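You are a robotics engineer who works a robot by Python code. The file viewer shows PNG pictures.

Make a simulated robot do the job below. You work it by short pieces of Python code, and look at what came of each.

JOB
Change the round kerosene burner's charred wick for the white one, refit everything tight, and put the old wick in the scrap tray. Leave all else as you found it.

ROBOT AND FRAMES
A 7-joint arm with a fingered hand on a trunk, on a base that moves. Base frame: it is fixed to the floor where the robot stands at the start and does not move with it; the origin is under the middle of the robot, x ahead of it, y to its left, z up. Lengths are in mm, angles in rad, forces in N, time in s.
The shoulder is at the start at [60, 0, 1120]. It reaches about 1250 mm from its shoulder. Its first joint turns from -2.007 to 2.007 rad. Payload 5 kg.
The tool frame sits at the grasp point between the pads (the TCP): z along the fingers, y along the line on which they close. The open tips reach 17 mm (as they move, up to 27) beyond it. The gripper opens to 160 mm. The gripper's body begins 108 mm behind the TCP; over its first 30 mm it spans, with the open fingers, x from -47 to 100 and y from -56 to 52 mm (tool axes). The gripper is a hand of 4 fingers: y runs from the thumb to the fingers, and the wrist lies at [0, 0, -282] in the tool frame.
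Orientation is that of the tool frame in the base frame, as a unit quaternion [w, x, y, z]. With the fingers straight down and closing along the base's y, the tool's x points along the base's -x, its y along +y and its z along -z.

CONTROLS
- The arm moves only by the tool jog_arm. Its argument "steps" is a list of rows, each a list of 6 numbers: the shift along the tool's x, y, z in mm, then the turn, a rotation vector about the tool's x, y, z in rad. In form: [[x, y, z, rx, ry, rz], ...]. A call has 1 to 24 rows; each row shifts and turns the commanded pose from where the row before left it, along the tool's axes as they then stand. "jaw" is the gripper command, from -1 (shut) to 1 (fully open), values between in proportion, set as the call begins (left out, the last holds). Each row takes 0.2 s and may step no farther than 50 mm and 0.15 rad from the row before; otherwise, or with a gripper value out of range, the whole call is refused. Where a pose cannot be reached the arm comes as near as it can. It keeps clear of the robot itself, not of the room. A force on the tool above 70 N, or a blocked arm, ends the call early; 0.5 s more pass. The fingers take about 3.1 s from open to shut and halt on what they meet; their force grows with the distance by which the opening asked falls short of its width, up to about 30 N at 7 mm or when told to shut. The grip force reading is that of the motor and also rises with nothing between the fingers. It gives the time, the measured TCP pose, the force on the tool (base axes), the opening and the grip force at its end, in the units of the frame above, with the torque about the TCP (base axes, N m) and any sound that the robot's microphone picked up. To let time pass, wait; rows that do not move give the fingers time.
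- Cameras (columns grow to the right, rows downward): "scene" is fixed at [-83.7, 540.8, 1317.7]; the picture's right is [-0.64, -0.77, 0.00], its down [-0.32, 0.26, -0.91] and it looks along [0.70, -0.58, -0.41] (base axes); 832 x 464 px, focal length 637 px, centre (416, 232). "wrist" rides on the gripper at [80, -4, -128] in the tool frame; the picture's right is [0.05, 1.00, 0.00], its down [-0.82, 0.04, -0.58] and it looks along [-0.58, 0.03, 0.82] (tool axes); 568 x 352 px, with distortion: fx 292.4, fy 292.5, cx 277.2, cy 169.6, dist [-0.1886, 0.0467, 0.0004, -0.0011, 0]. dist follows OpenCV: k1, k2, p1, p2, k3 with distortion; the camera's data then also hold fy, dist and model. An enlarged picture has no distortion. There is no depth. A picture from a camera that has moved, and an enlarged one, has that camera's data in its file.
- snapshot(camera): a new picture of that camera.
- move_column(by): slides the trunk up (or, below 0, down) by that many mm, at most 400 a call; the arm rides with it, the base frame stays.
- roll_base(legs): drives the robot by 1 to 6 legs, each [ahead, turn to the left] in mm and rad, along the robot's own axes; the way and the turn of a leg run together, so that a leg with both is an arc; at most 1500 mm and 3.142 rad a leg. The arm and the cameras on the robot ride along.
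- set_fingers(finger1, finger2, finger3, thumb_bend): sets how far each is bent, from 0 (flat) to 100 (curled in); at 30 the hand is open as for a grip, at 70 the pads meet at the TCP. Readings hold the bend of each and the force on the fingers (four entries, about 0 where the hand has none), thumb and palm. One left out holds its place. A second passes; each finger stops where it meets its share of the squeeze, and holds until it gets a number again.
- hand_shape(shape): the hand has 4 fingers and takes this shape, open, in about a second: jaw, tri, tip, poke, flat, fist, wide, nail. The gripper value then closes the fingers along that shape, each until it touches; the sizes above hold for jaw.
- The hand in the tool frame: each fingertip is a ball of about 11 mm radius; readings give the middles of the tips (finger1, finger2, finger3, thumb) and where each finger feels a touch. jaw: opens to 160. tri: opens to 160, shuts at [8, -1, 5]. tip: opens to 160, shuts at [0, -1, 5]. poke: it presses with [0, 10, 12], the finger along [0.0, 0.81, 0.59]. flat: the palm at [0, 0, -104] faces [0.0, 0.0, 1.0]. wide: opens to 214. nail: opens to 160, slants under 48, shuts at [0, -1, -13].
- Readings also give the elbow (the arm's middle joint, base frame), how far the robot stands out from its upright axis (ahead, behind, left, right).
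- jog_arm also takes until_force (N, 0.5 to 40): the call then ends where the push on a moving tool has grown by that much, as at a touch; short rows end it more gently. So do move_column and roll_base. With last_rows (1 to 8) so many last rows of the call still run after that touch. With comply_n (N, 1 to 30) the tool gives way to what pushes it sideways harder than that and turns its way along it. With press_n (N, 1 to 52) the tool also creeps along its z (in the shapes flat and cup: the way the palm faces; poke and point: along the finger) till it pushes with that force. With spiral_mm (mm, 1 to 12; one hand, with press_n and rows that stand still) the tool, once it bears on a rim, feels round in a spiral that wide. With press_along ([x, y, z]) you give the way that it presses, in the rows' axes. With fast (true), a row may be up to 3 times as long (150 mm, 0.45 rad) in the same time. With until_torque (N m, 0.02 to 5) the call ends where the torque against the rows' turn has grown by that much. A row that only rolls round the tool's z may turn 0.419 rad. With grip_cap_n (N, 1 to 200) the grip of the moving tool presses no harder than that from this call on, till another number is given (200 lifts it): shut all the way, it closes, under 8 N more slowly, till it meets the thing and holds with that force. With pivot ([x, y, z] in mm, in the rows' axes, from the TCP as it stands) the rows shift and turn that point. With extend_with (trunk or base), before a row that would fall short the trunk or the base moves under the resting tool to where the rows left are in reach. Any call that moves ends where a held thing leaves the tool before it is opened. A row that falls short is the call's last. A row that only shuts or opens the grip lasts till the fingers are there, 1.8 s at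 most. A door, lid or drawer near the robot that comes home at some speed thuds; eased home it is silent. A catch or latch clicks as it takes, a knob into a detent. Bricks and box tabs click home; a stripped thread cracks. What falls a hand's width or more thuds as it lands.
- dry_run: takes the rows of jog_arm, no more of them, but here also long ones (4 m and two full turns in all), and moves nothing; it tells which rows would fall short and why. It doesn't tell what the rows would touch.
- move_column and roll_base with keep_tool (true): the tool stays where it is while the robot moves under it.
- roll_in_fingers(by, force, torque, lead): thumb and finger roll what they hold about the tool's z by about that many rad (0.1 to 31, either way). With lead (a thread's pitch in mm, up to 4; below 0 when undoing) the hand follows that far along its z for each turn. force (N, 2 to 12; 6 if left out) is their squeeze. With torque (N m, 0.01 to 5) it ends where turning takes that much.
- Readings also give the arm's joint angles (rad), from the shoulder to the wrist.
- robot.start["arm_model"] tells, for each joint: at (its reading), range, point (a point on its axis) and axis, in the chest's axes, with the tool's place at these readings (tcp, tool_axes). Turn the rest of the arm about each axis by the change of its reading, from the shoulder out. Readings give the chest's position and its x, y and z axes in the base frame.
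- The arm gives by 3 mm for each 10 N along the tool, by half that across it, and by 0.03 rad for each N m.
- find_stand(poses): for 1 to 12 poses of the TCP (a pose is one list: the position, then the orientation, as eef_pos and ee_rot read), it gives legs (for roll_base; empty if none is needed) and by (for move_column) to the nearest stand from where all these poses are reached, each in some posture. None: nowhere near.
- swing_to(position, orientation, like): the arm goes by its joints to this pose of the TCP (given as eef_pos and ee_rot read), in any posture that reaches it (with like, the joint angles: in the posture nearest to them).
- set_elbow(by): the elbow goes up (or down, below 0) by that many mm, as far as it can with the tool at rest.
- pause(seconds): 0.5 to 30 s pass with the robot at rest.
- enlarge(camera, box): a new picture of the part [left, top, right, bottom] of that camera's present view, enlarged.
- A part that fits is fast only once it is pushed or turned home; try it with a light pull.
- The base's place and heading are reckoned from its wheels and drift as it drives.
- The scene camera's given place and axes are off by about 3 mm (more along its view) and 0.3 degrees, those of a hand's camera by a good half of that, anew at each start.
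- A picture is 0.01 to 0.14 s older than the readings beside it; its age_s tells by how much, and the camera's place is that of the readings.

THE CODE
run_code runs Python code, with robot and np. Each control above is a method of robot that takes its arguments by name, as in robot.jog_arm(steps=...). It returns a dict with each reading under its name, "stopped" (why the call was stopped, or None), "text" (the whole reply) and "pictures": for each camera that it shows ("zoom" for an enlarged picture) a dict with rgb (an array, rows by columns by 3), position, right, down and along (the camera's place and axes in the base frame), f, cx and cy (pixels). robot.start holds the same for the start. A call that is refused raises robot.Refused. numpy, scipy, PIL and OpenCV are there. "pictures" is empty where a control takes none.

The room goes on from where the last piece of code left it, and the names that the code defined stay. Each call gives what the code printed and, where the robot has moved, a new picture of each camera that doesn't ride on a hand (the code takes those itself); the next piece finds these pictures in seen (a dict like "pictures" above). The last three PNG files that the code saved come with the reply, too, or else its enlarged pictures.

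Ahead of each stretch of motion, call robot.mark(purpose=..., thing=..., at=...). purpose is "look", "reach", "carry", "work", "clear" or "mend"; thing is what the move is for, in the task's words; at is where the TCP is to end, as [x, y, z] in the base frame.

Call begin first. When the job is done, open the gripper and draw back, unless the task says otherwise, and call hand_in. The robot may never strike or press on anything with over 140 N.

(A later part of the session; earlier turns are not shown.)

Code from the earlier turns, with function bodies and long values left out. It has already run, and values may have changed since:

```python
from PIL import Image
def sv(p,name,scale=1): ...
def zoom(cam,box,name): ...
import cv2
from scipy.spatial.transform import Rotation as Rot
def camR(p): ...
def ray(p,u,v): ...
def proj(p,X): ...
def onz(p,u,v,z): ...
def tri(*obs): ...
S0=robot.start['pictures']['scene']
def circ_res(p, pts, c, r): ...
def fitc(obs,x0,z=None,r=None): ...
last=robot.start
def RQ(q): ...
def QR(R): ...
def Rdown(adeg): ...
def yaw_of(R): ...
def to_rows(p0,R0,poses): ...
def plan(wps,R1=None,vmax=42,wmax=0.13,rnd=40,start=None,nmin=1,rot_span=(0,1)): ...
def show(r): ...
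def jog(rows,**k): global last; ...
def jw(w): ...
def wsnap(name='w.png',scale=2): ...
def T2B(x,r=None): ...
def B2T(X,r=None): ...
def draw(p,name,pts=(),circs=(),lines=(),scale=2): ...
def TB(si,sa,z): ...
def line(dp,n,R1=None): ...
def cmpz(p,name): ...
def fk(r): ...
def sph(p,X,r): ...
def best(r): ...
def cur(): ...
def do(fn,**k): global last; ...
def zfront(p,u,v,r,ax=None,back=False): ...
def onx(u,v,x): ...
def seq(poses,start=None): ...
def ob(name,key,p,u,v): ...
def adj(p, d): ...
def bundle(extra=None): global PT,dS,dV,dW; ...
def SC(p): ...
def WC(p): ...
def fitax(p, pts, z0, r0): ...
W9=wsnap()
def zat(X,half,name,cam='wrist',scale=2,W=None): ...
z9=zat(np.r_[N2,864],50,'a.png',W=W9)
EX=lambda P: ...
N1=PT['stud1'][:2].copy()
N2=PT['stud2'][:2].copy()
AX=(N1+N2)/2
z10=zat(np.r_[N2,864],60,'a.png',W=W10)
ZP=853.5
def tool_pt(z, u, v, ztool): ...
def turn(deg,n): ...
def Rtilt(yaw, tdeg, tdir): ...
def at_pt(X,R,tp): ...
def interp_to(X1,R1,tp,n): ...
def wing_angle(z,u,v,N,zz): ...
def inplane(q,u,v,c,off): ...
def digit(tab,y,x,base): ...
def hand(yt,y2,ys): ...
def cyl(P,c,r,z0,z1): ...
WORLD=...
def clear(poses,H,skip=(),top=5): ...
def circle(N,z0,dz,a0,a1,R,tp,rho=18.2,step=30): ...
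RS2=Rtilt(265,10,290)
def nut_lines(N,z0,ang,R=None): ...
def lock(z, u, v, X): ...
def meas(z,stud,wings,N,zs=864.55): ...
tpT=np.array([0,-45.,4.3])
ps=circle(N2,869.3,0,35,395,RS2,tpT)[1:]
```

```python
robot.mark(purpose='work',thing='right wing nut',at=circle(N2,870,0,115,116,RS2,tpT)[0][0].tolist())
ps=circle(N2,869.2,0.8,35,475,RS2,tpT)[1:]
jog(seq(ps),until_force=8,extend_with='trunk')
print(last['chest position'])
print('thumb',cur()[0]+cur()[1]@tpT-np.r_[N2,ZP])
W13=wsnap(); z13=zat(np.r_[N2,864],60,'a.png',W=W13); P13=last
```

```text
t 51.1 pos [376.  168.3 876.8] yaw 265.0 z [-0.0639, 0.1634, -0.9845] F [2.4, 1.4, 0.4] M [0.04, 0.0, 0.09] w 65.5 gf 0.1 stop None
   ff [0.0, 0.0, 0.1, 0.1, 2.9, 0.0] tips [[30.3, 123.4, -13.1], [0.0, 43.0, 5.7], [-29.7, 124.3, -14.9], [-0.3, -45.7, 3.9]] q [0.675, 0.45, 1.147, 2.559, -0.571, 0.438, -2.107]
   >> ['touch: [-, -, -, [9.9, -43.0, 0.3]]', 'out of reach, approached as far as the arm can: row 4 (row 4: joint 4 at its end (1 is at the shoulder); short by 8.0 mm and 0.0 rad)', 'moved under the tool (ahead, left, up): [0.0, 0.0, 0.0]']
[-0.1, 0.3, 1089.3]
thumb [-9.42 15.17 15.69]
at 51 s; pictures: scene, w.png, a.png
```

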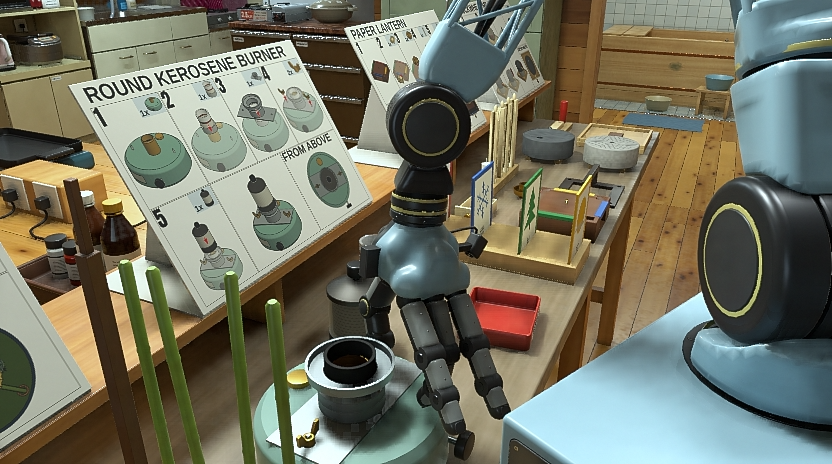

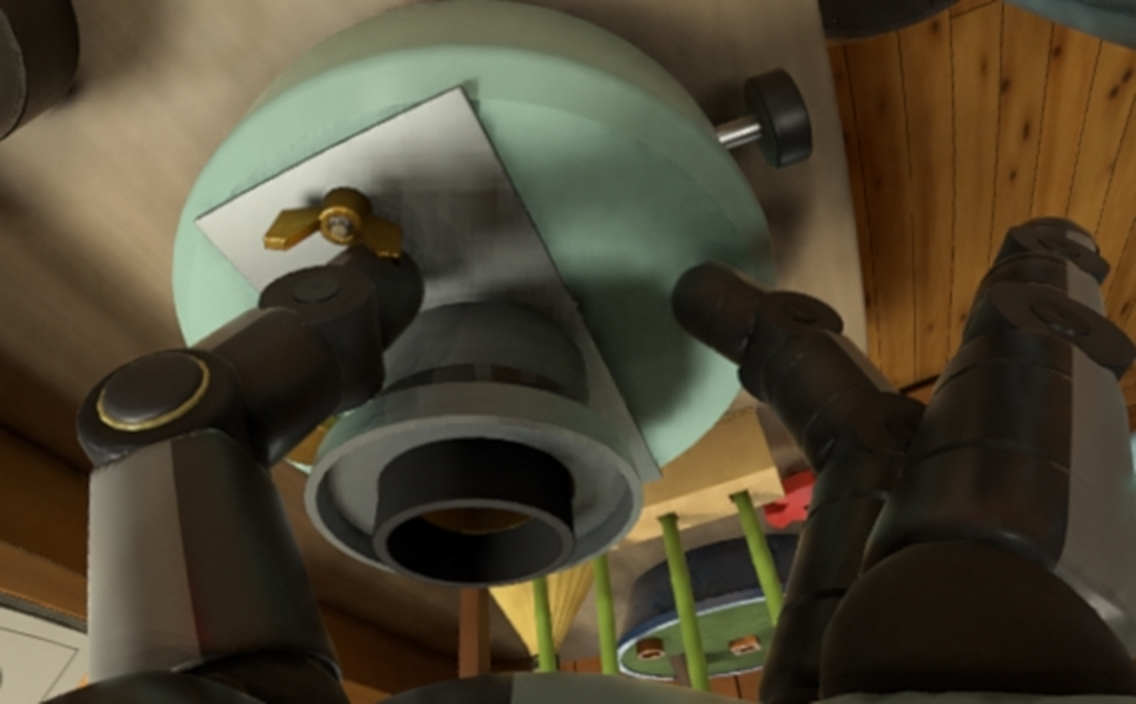

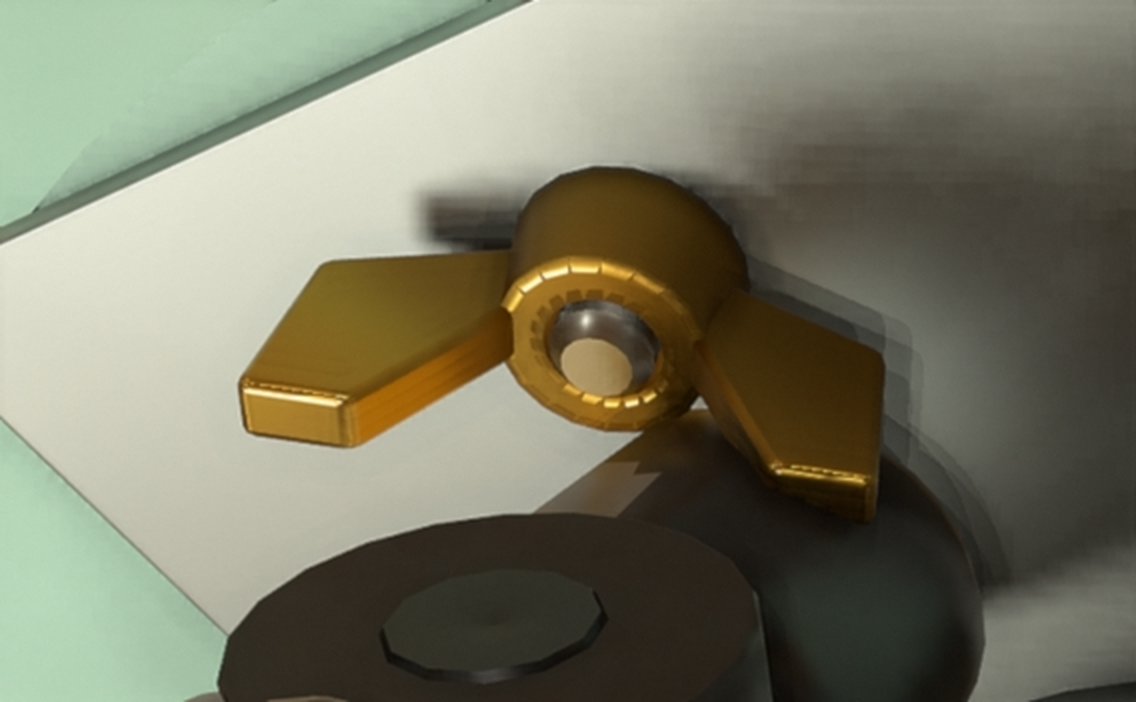

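```python
Sn=seen['scene']
a=Image.fromarray(S0['rgb'][340:464,470:640]).resize((850,620),Image.LANCZOS); b=Image.fromarray(Sn['rgb'][340:464,470:640]).resize((850,620),Image.LANCZOS)
im=Image.new('RGB',(1700,620)); im.paste(a,(0,0)); im.paste(b,(850,0)); im.save('a.png')
q0=SC(S0); q1=SC(Sn); q1['position']=q1['position']+np.array([0,0,30.2])
print(tri((q0,523,419),(q1,519,450)))
W=wsnap('w.png')
```

```text
(array([153.67, 234.76, 995.14]), [0.49, 0.49])
at 51 s; pictures: a.png, w.png
```

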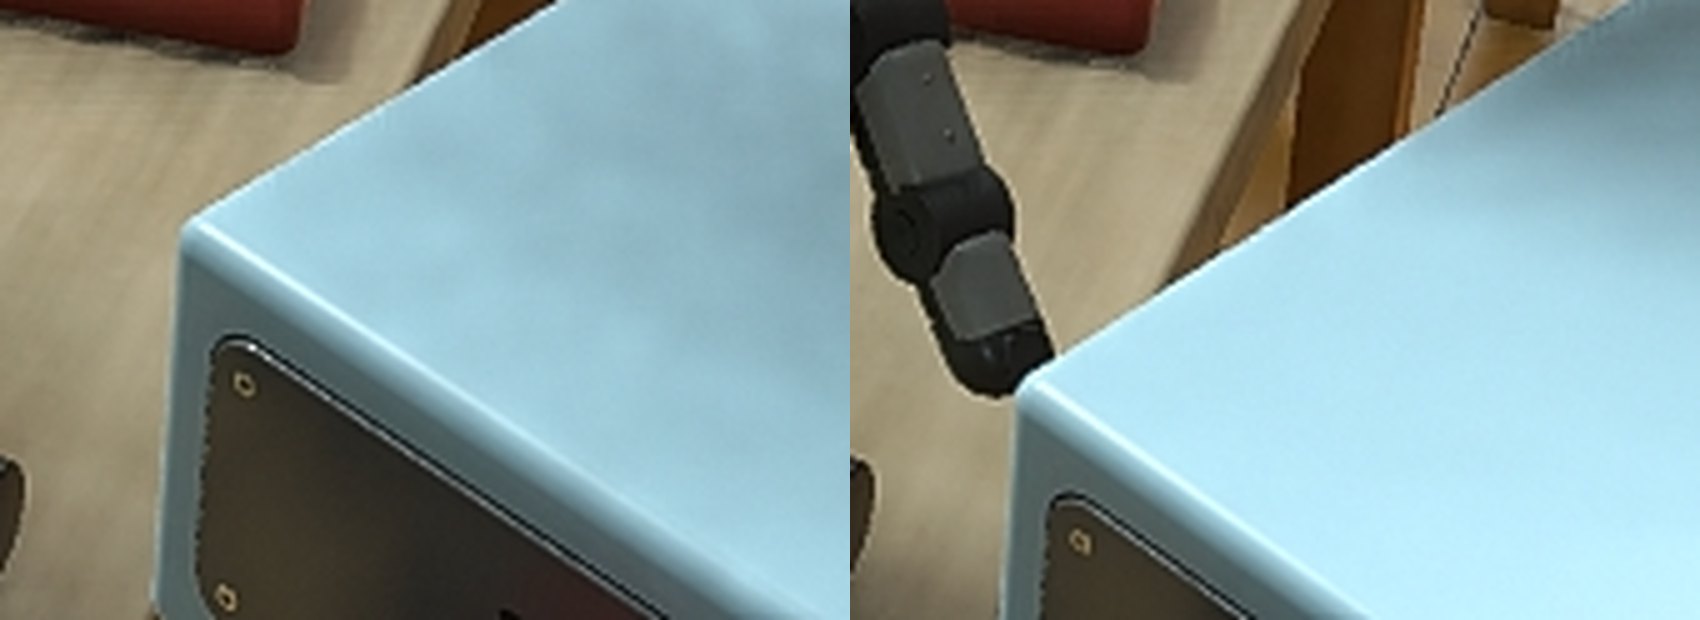

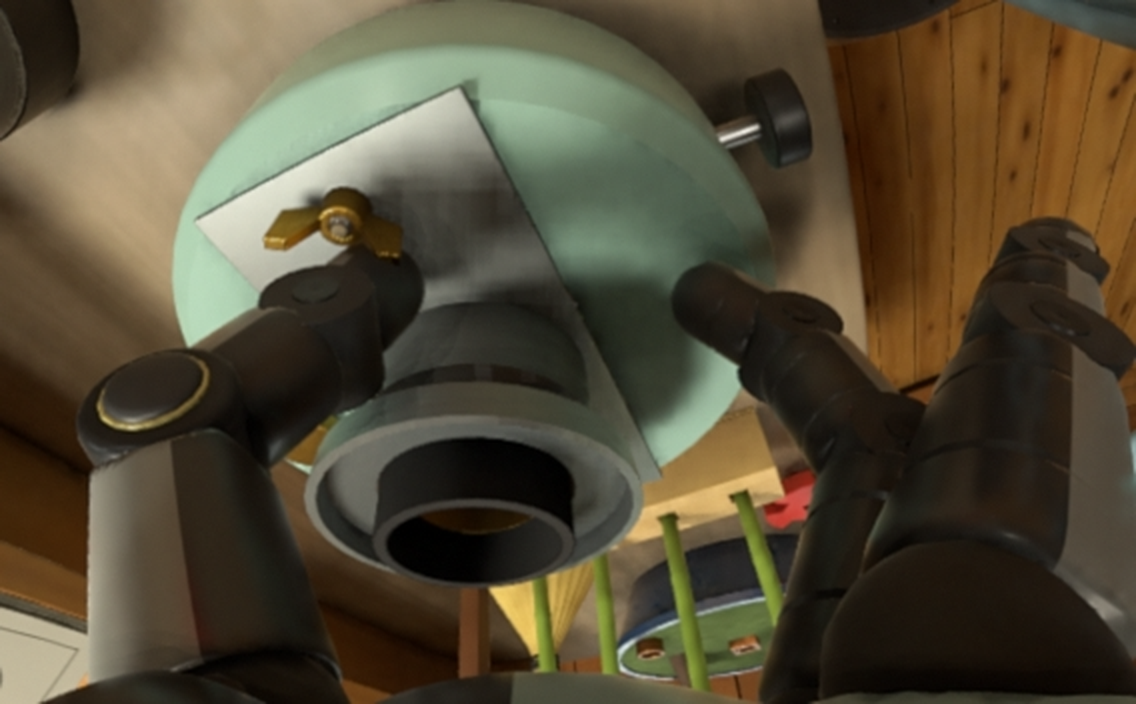

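```python
WORLD['robot']=lambda P:np.hypot(np.hypot(np.maximum(P[:,0]-170,0),np.maximum(np.abs(P[:,1])-242,0)),np.maximum(P[:,2]-(last['chest position'][2]-105),0))
def wdist(ps): return min(np.linalg.norm(p-R[:,2]*282-np.array(last['chest position'])-[60,0,0]) for p,R in ps)
print('now',wdist([cur()]))
for yaw,t,td in [(265,13,325),(265,14,330),(260,14,325),(265,15,335),(265,16,325)]:
    R=Rtilt(yaw,t,td); ps=circle(N2,869.2,0,120,480,R,tpT)
    print(yaw,t,td,round(wdist(ps)),clear(ps,hand(-45,43,124),top=3),robot.dry_run(steps=seq(ps))['text'].split('\n')[0])
```

```text
now 360.8364416677115
265 13 325 384 [(('thumb', 'tank'), 6.7), (('thumb', 'collar'), 7.9), (('thumb', 'neck'), 11.1)] every row is in reach
265 14 330 392 [(('thumb', 'tank'), 6.7), (('thumb', 'collar'), 8.1), (('thumb', 'neck'), 11.1)] every row is in reach
260 14 325 389 [(('f2', 'collar'), 6.0), (('thumb', 'tank'), 6.7), (('thumb', 'collar'), 9.0)] every row is in reach
265 15 335 399 [(('thumb', 'tank'), 6.7), (('thumb', 'collar'), 8.3), (('f2', 'collar'), 10.9)] every row is in reach
265 16 325 393 [(('thumb', 'tank'), 6.7), (('thumb', 'collar'), 9.0), (('thumb', 'neck'), 11.1)] every row is in reach
at 51 s; pictures: scene
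```

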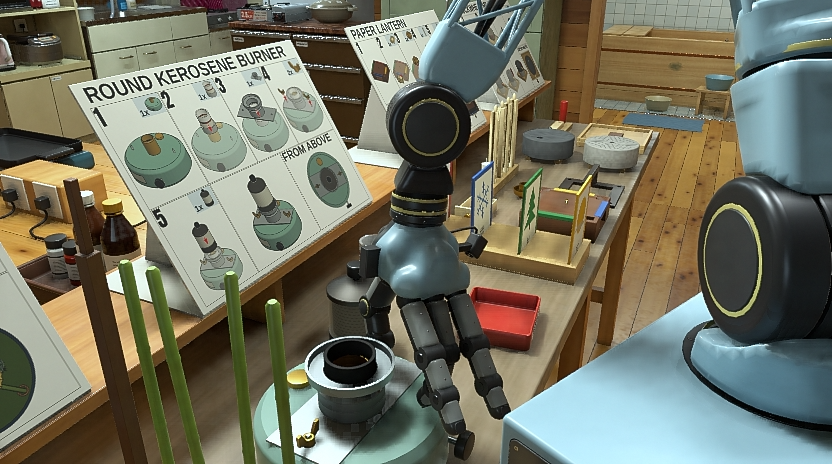

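```python
m0=meas(z13,(596,367),[(297,412),(820,495)],N2); print(m0[:3])
RS2=Rtilt(265,13,325)
ps=circle(N2,869.2,0.8,120,480,RS2,tpT)
p,R=cur(); X0=p+R@tpT; rv=Rot.from_matrix(R.T@RS2).as_rotvec()
pre=[at_pt(X0+(ps[0][0]+RS2@tpT-X0)*k/3,R@Rot.from_rotvec(rv*k/3).as_matrix(),tpT) for k in (1,2,3)]
jog(seq(pre+ps[1:]),until_force=8)
print('thumb',cur()[0]+cur()[1]@tpT-np.r_[N2,ZP])
W13=wsnap(); z13=zat(np.r_[N2,864],60,'a.png',W=W13); P13=last
```

```text
camera shift [-0.28  0.54  0.24]
(np.float64(344.4001993801632), np.float64(-0.06214009597909352), array([-0.2, -0. ,  0.3, -0. ]))
t 56.9 pos [375.9 169.5 882.6] yaw 264.4 z [-0.1758, 0.13, -0.9758] F [2.5, 2.0, 0.0] M [0.02, -0.03, 0.12] w 63.1 gf 0.0 stop None
   ff [0.0, 0.1, 0.0, 0.1, 2.8, 0.0] tips [[30.3, 123.4, -13.1], [0.0, 43.0, 5.7], [-29.7, 124.3, -14.9], [0.1, -43.2, 4.4]] q [0.623, 0.468, 1.096, 2.48, -0.401, 0.583, -2.253]
   >> ['touch: [-, -, -, [10.8, -42.8, 0.8]]']
thumb [-9.82 15.53 16.89]
at 57 s; pictures: scene, w.png, a.png
```

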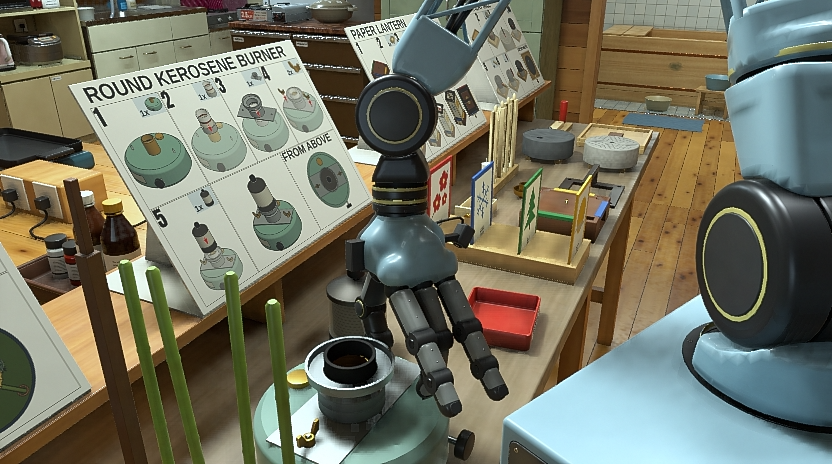

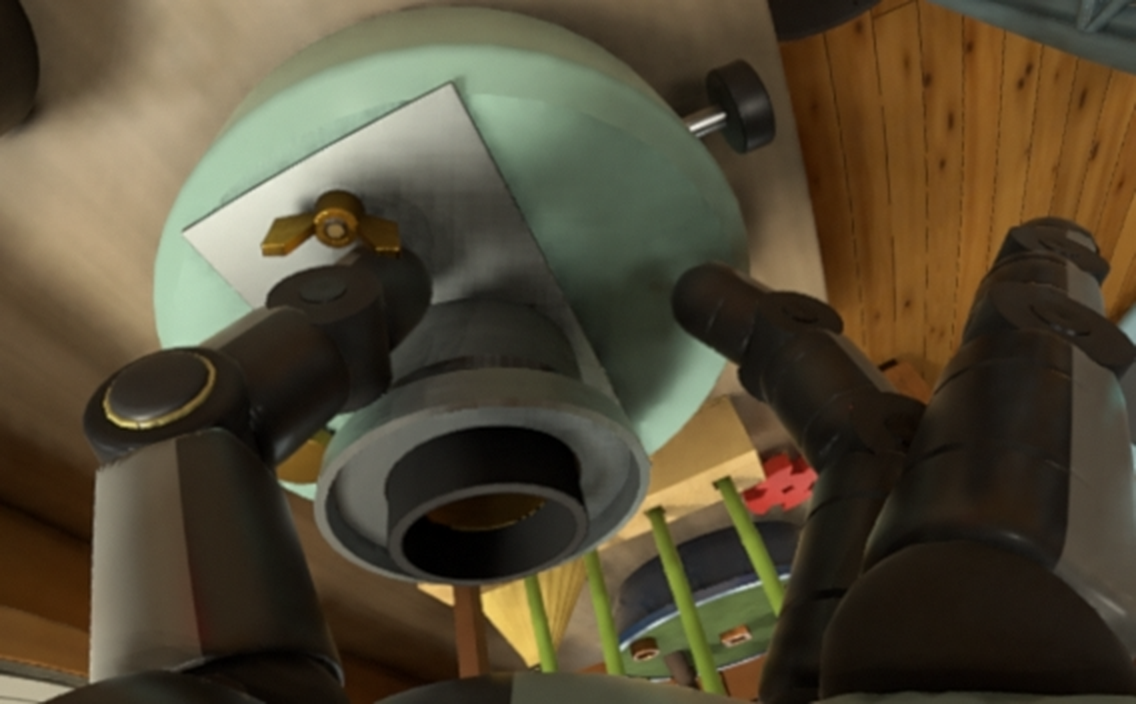

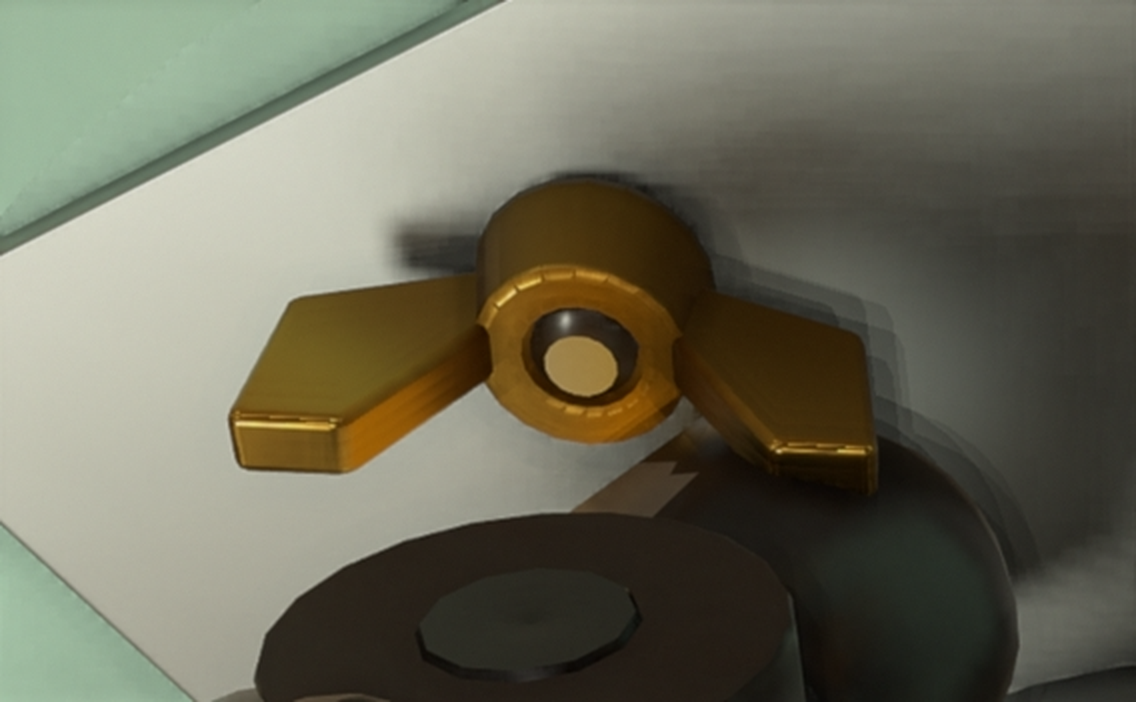

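```python
m1=meas(z13,(581,366),[(288,443),(824,470)],N2); print(m1[:3])
draw(m1[3]|{'rgb':z13['rgb']},'a.png',lines=nut_lines(N2,ZP+m1[1],m1[0]))
```

```text
camera shift [-1.04  0.66  0.12]
(np.float64(348.17338472084), np.float64(0.9806936458492052), array([ 1.5,  0.1, -0.6,  0.4]))
at 57 s; pictures: a.png
```

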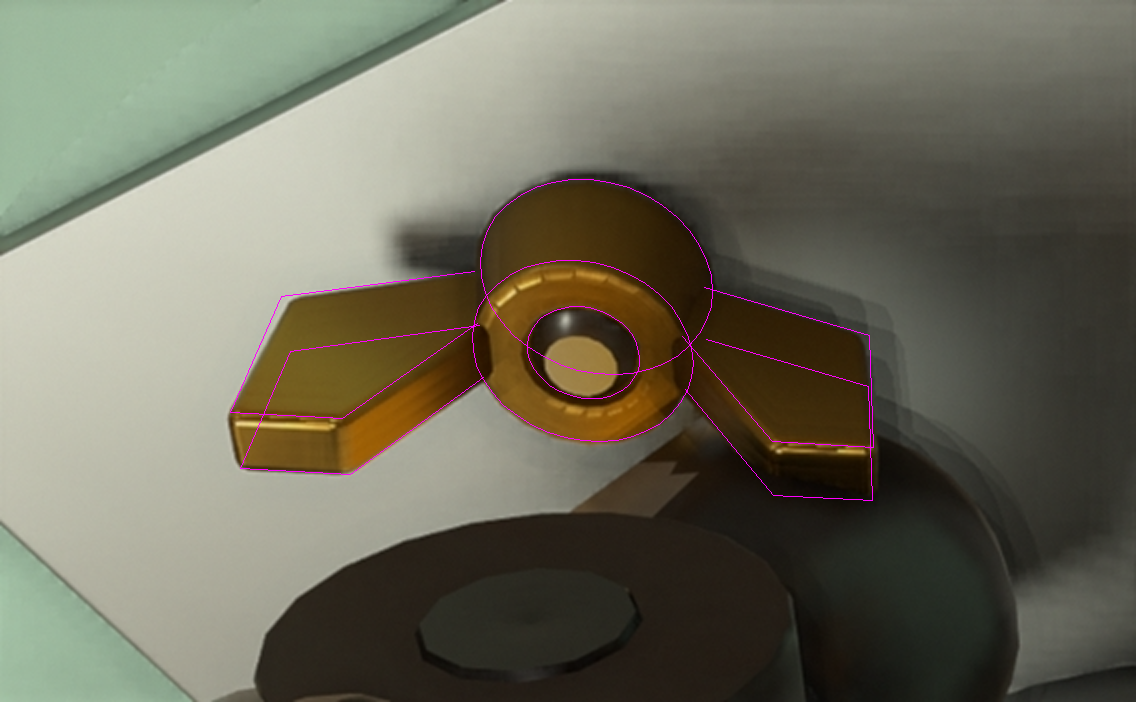

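```python
N2s=N2+[0.6,-0.5]
def spin(N,R,a0,turns,rise0,h=15.7,rho=18.2,guard=None,tp=None):
    tp=tpT if tp is None else tp
    ps=circle(N,ZP+h+rise0,turns*1.0,a0,a0+360*turns,R,tp,rho=rho)[1:]
    jog(seq(ps),**({'until_force':guard} if guard else {}))
    print('thumb',cur()[0]+cur()[1]@tp-np.r_[N,ZP])
spin(N2s,RS2,120,2,1.1)
W13=wsnap(None); z13=zat(np.r_[N2,864],60,'a.png',W=W13); P13=last
```

```text
t 62.2 pos [380.6 166.5 886. ] yaw 263.9 z [-0.1869, 0.1229, -0.9746] F [7.7, -2.6, -0.4] M [0.04, 0.08, -0.1] w 68.8 gf 0.0 stop None
   ff [0.0, 0.0, 0.0, 0.0, 8.2, 0.1] tips [[30.3, 123.4, -13.1], [0.0, 41.8, 5.8], [-29.7, 124.3, -14.9], [0.0, -49.3, 3.7]] q [0.637, 0.48, 1.107, 2.464, -0.41, 0.609, -2.241]
   >> ['touch: [-, -, -, [-5.7, -44.9, -18.5]]']
thumb [-5.38 13.29 19.34]
at 62 s; pictures: scene, a.png
```

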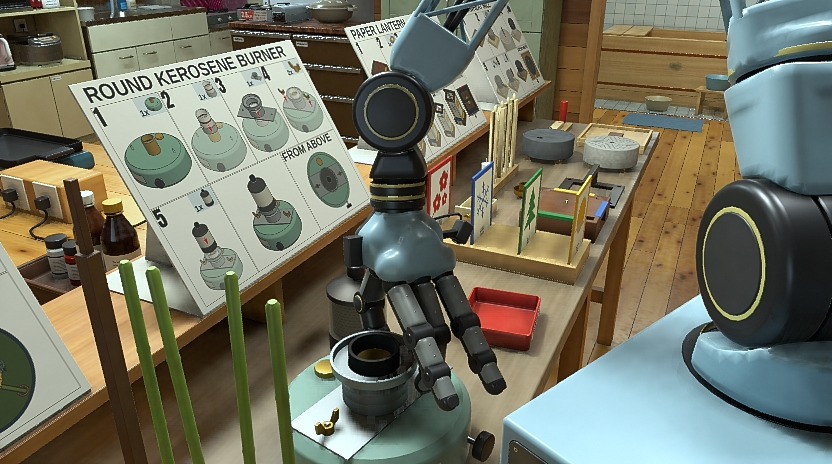

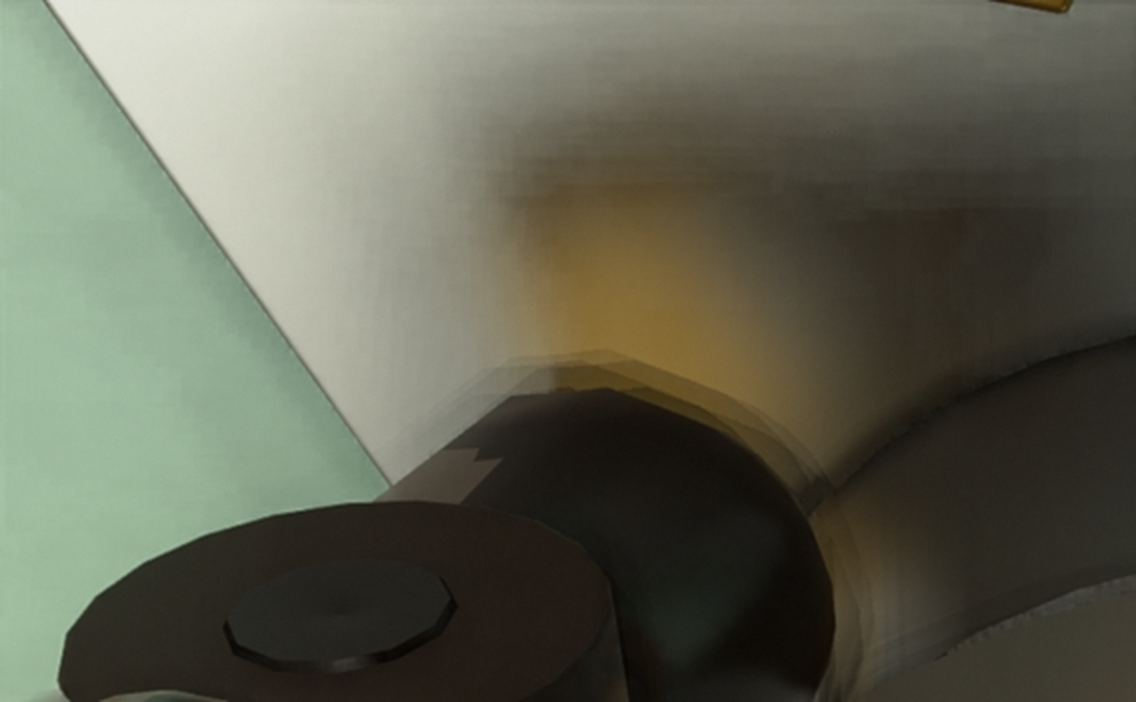

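```python
W14=wsnap(); print(last['text'])
zs14=zoom('scene',[260,315,500,450],'b.png')
zs14n=zoom('scene',[280,385,420,464],'c.png')
```

```text
time: 62.2
eef_pos: [380.6, 166.5, 886.0]
ee_rot: [-0.028, -0.668, 0.735, 0.109]
wrist_force: [7.7, -2.6, -0.4]
moment: [0.04, 0.08, -0.1]
grip_width: 68.8
grasp_force: 0.0
shape: tip
bend: [2.0, 54.0, 1.0, 51.0]
finger forces: [0.0, 0.0, 0.0, 0.0, 8.2, 0.1]
fingertips: [[30.3, 123.4, -13.1], [0.0, 41.8, 5.8], [-29.7, 124.3, -14.9], [0.0, -49.3, 3.7]]
touch: [-, -, -, [-5.7, -44.9, -18.5]]
joint angles: [0.637, 0.48, 1.107, 2.464, -0.41, 0.609, -2.241]
elbow: [282.2, -114.8, 1519.3]
joints allow a turn about the tool's z of: [6.109, -0.698]
trunk travel left (down, up): [-442.0, 548.0]
robot x, y, heading: [4.4, 0.2, -0.002]
stands out: [501.0, 310.0, 350.0, 350.0]
chest position: [0.1, 0.5, 1087.7]
chest axes: [[1.0, -0.0001, -0.0006], [0.0001, 1.0, 0.0001], [0.0006, -0.0001, 1.0]]
at 62 s; pictures: w.png, b.png, c.png
```

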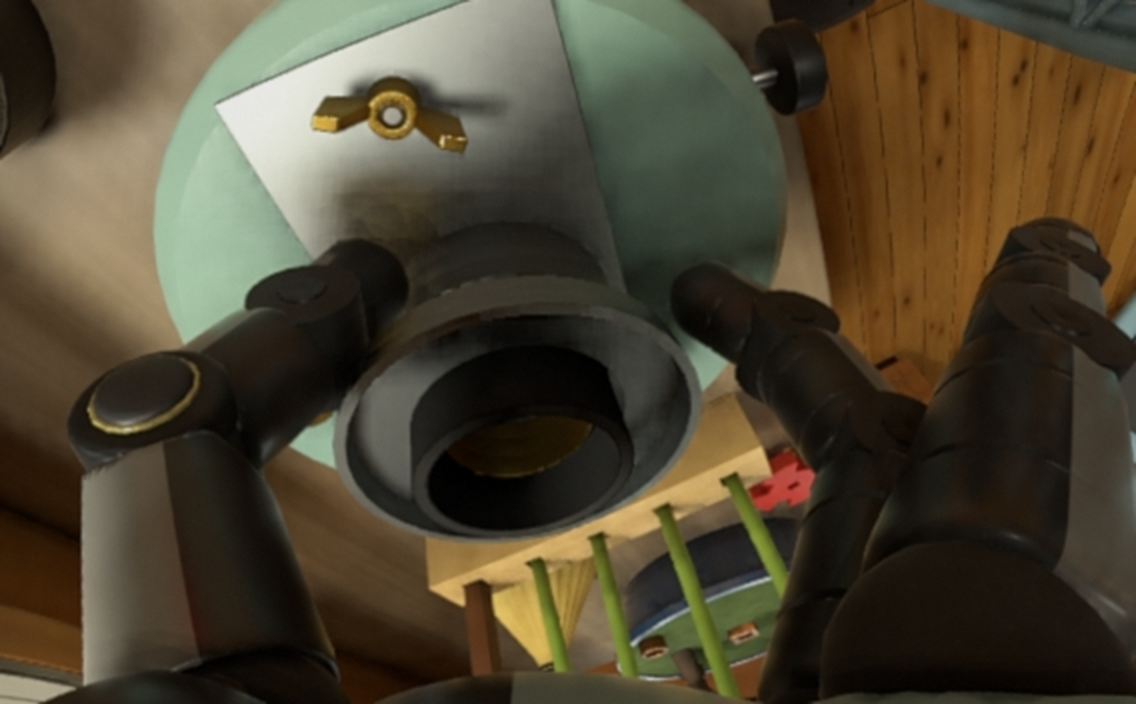

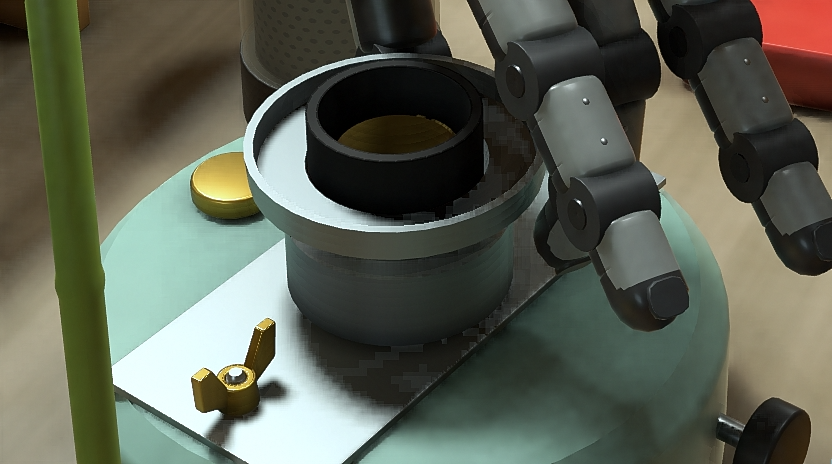

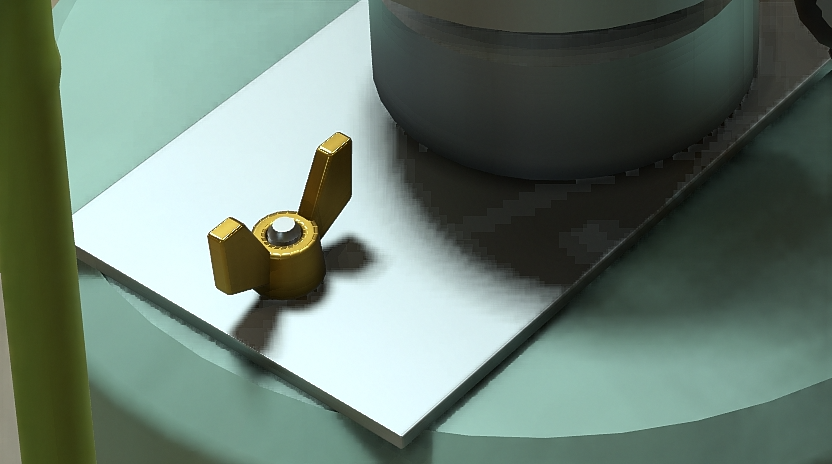

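```python
N1o,N2o,AXo=N1.copy(),N2.copy(),AX.copy()
s1=onz(SC(zs14n),284,224,864.5); s2=onz(WC(W14),392/2,116/2,864.55); print(s1,s2,np.linalg.norm(s1-s2))
z14=zat(s2,60,'a.png',W=W14)
ax=(s1+s2)[:2]/2; print('axis',ax,'moved',ax-AXo,'angle',np.degrees(np.arctan2(*(s1-s2)[1::-1])),np.degrees(np.arctan2(*(N1o-N2o)[::-1])))
```

```text
[376.02 271.61 864.5 ] [413.93 120.47 864.55] 155.8167402251862
axis [394.97 196.04] moved [ -6.35 -27.57] angle 104.07955830593687 110.84369626246088
at 62 s; pictures: a.png
```

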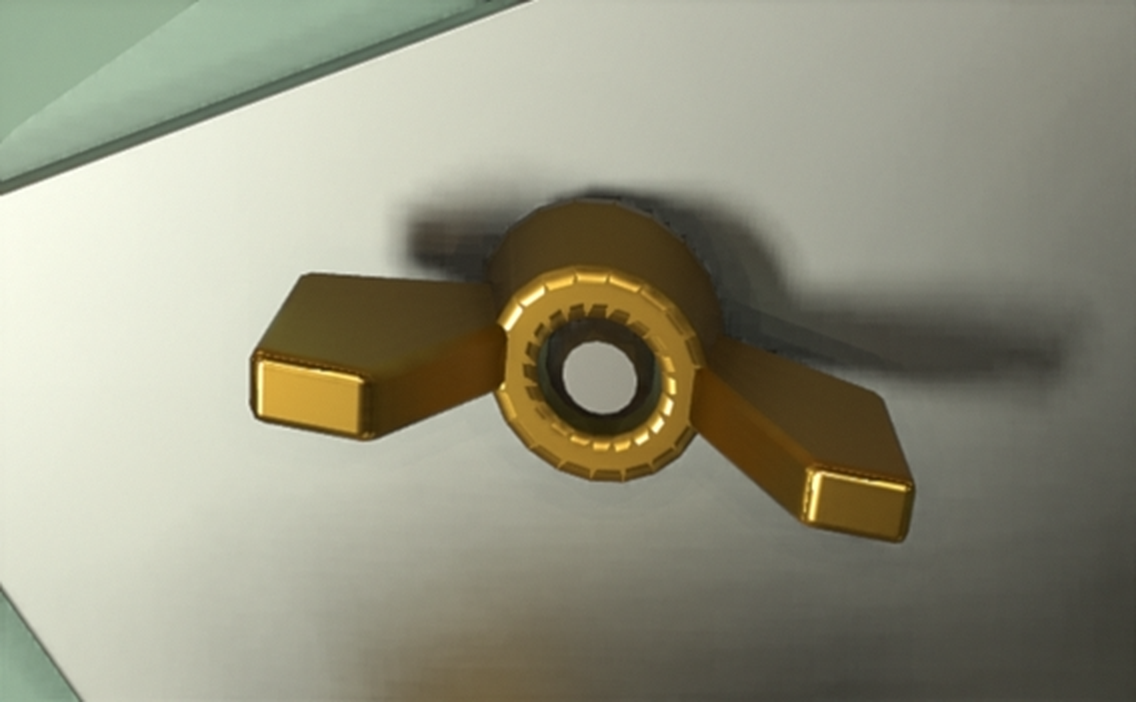

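```python
s2=onz(WC(z14),300,189,864.55); print(s2)
N1=s1[:2].copy(); N2=s2[:2].copy(); AX=(N1+N2)/2
m2=meas(z14,(600,378),[(310,395),(858,504)],N2); print(m2[:3])
draw(m2[3]|{'rgb':z14['rgb']},'a.png',lines=nut_lines(N2,ZP+m2[1],m2[0]))
def BA(): return np.degrees(np.arctan2(*(N1-N2)[::-1]))
def filler():
    a=np.radians(BA()-90); return AX+74.5*np.array([np.cos(a),np.sin(a)])
WORLD['filler']=lambda P:cyl(P,filler(),16,850,862)
print(BA(),filler(),onz(SC(zs14),228,175,861))
print(clear([cur()],hand(-49,42,124)))
```

```text
[413.86 120.5  864.55]
camera shift [0. 0. 0.]
(np.float64(341.6294847387685), np.float64(1.9989175807189266), array([ 2.9,  0.5, -0.7,  0.4]))
104.05787450941563 [467.21 214.15] [465.77 216.98 861.  ]
[(('thumb', 'collar'), -2.3), (('thumb', 'neck'), -2.2), (('f2', 'collar'), 2.9), (('thumb', 'wick'), 7.0), (('thumb', 'tank'), 9.4)]
at 62 s; pictures: a.png
```

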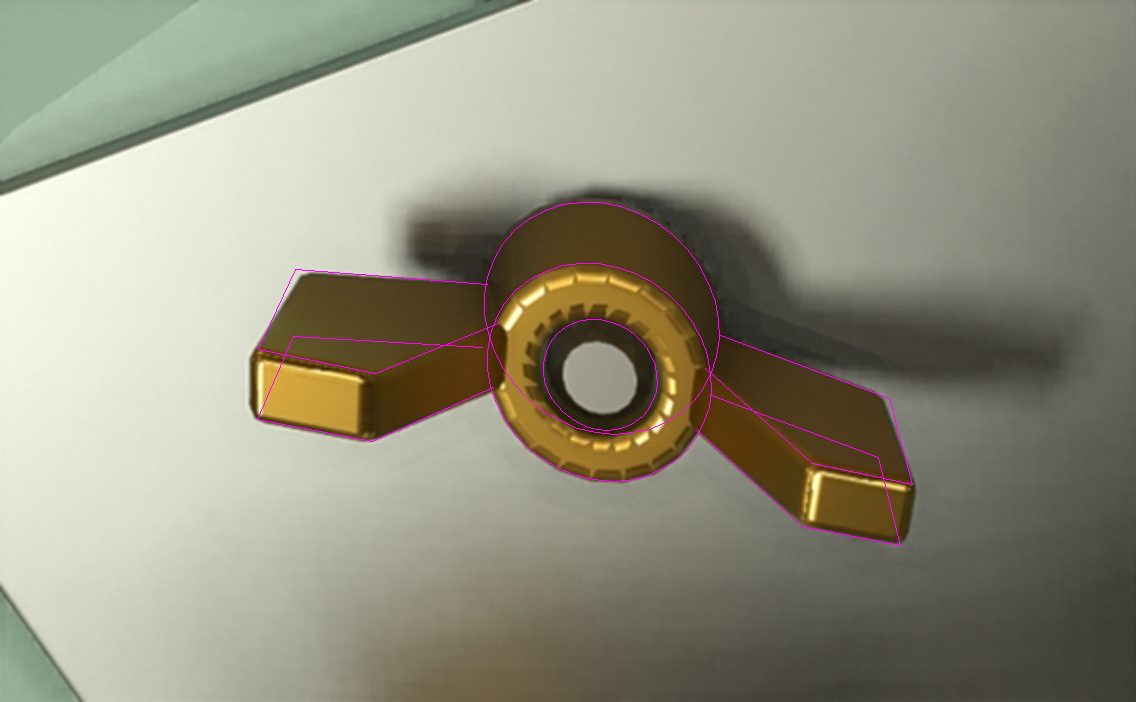

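```python
mz9=meas(z9,(566,373),[(549,208),(581,637)],N2o); mz10=meas(z10,(576,358),[(556,210),(592,640)],N2o); print(mz9[:3],mz10[:3])
def crop(q,N,rises,ang,half=75,sc=4):
    u,v=proj(q,np.r_[N,862])[0]; u0,v0=int(u-half),int(v-half)
    im=cv2.resize(np.ascontiguousarray(q['rgb'][v0:v0+2*half,u0:u0+2*half]).astype('uint8'),None,fx=sc,fy=sc,interpolation=cv2.INTER_CUBIC)
    im=np.clip(255*(im/255.)**0.7,0,255).astype('uint8'); th=np.linspace(0,2*np.pi,36)
    def dots(r,z,col):
        for a in (proj(q,np.c_[N[0]+r*np.cos(th),N[1]+r*np.sin(th),np.full(36,z)])-[u0,v0])*sc: cv2.circle(im,(int(round(a[0])),int(round(a[1]))),1,col,-1)
    dots(2.0,864.55,(0,255,0))
    for r_,col in zip(rises,[(255,0,255),(0,255,255)]):
        dots(6.1,ZP+8.6+r_,col); dots(6.7,ZP+r_,col)
    return im
ims=[crop(mz9[3],N2o,[0],0),crop(mz10[3],N2o,[0],0),crop(m1[3],N2o,[1.16],0),crop(m2[3],N2,[1.16,2.16],0)]
Image.fromarray(np.vstack([np.hstack(ims[:2]),np.hstack(ims[2:])])).save('a.png')
```

```text
camera shift [-0.06 -0.19 -0.07]
camera shift [0.29 0.26 0.1 ]
(np.float64(290.9561301013836), np.float64(0.26715687498005153), array([ 0.4,  1.5,  0.2, -1.3])) (np.float64(291.07372992859547), np.float64(-0.18850964273790988), array([ 0.1,  1.7, -0.1, -1.4]))
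at 62 s; pictures: a.png
```

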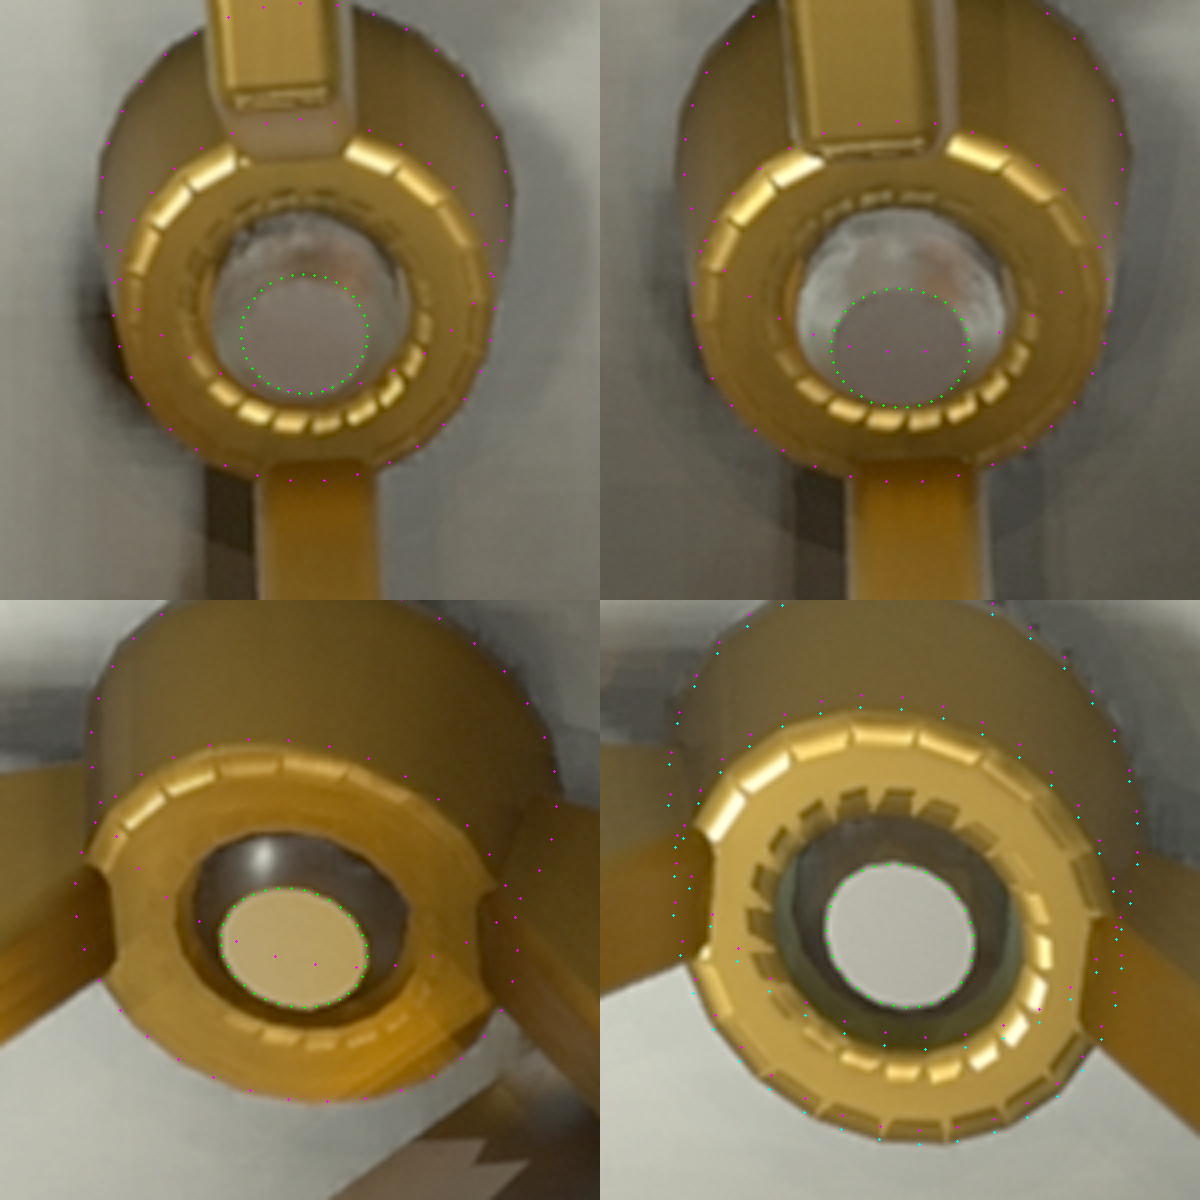

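```python
def poses_of(rows,start=None):
    p,R=start or cur(); out=[]
    for r in rows:
        p=p+R@np.array(r[:3]); R=R@Rot.from_rotvec(r[3:]).as_matrix(); out.append((p,R))
    return out
p,R=cur(); d=np.array([np.cos(np.radians(292)),np.sin(np.radians(292)),0])
rows=plan([p+d*27+[0,0,3],p+d*33+[12,0,75]],vmax=16,rnd=12)
for k,ps_ in enumerate(poses_of(rows)): print(k,ps_[0],clear([ps_],hand(-45,43,124),top=2))
robot.mark(purpose='mend',thing='right wing nut',at=(p+d*33+[12,0,75]).tolist())
jog(rows)
do('move_column',by=-190,keep_tool=True)
print(last['chest position'],cur()[0])
```

```text
0 [383.32 161.42 886.57] [(('thumb', 'collar'), -0.5), (('thumb', 'neck'), 0.4)]
1 [387.76 150.49 888.05] [(('f2', 'collar'), 5.5), (('thumb', 'collar'), 8.4)]
2 [392.98 141.3  898.14] [(('f2', 'collar'), 7.3), (('thumb', 'collar'), 13.3)]
3 [396.03 139.98 913.23] [(('f2', 'collar'), 8.8), (('thumb', 'collar'), 13.7)]
4 [399.02 138.81 928.35] [(('thumb', 'collar'), 17.8), (('f2', 'collar'), 18.5)]
5 [402.01 137.64 943.47] [(('thumb', 'collar'), 27.6), (('f2', 'collar'), 31.6)]
6 [404.31 136.75 955.1 ] [(('thumb', 'collar'), 37.1), (('f2', 'collar'), 42.4)]
7 [405.46 136.3  960.91] [(('thumb', 'collar'), 42.2), (('f2', 'collar'), 48.0)]
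t 64.6 pos [402.4 136.6 958.5] yaw 263.9 z [-0.1881, 0.1272, -0.9739] F [0.5, -0.3, -0.5] M [0.01, -0.03, 0.0] w 62.5 gf 0.0 stop None
   ff [0.1, 0.0, 0.0, 0.0, 0.1, 0.0] tips [[30.3, 123.4, -13.1], [0.0, 41.8, 5.8], [-29.7, 124.3, -14.9], [-1.1, -43.6, 4.9]] q [0.724, 0.213, 1.052, 2.393, -0.005, 0.782, -2.714]
t 65.1 pos [402.1 137.1 958.6] yaw 263.9 z [-0.1881, 0.1272, -0.9739] F [0.6, -0.1, 0.0] M [0.01, 0.01, 0.0] w 62.5 gf 0.1 stop None
   ff [0.0, 0.1, 0.1, 0.0, 0.0, 0.0] tips [[30.3, 123.4, -13.1], [0.0, 41.8, 5.8], [-29.7, 124.3, -14.9], [-1.1, -43.6, 4.9]] q [0.724, 0.213, 1.052, 2.393, -0.005, 0.782, -2.714]
   >> ['out of reach, approached as far as the arm can: row 1']
[0.9, 0.4, 1086.4] [402.45 137.1  958.22]
at 65 s; pictures: scene
```

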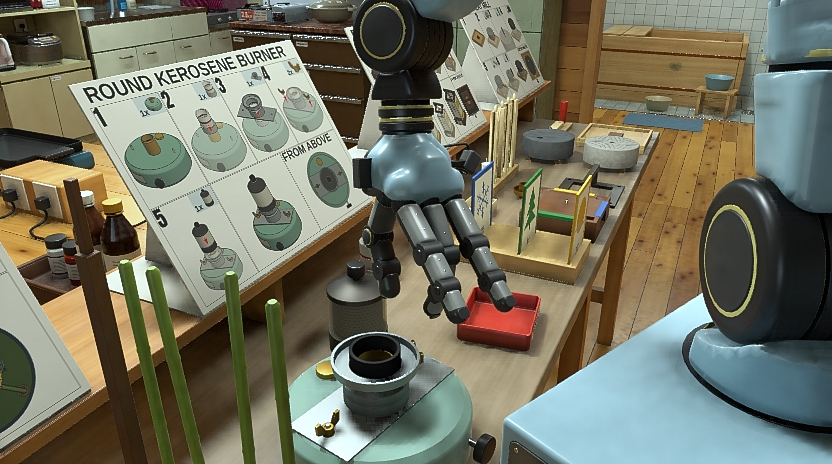

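```python
W15=wsnap(); zoom('wrist',[380,0,568,130],'a.png'); sv(W9,'b.png',2); print(last['text'])
```

```text
time: 65.1
eef_pos: [402.1, 137.1, 958.6]
ee_rot: [-0.027, -0.668, 0.735, 0.111]
wrist_force: [0.6, -0.1, 0.0]
moment: [0.01, 0.01, 0.0]
grip_width: 62.5
grasp_force: 0.1
shape: tip
bend: [2.0, 54.0, 1.0, 55.0]
finger forces: [0.0, 0.1, 0.1, 0.0, 0.0, 0.0]
fingertips: [[30.3, 123.4, -13.1], [0.0, 41.8, 5.8], [-29.7, 124.3, -14.9], [-1.1, -43.6, 4.9]]
joint angles: [0.724, 0.213, 1.052, 2.393, -0.005, 0.782, -2.714]
elbow: [179.1, -56.2, 1570.5]
out of reach, approached as far as the arm can: row 1
trunk travel left (down, up): [-442.0, 548.0]
robot x, y, heading: [4.3, 0.2, -0.002]
stands out: [520.0, 310.0, 350.0, 350.0]
chest position: [0.9, 0.4, 1086.4]
chest axes: [[1.0, 0.0, 0.0], [0.0, 1.0, -0.0001], [0.0, 0.0001, 1.0]]
at 65 s; pictures: w.png, a.png, b.png
```

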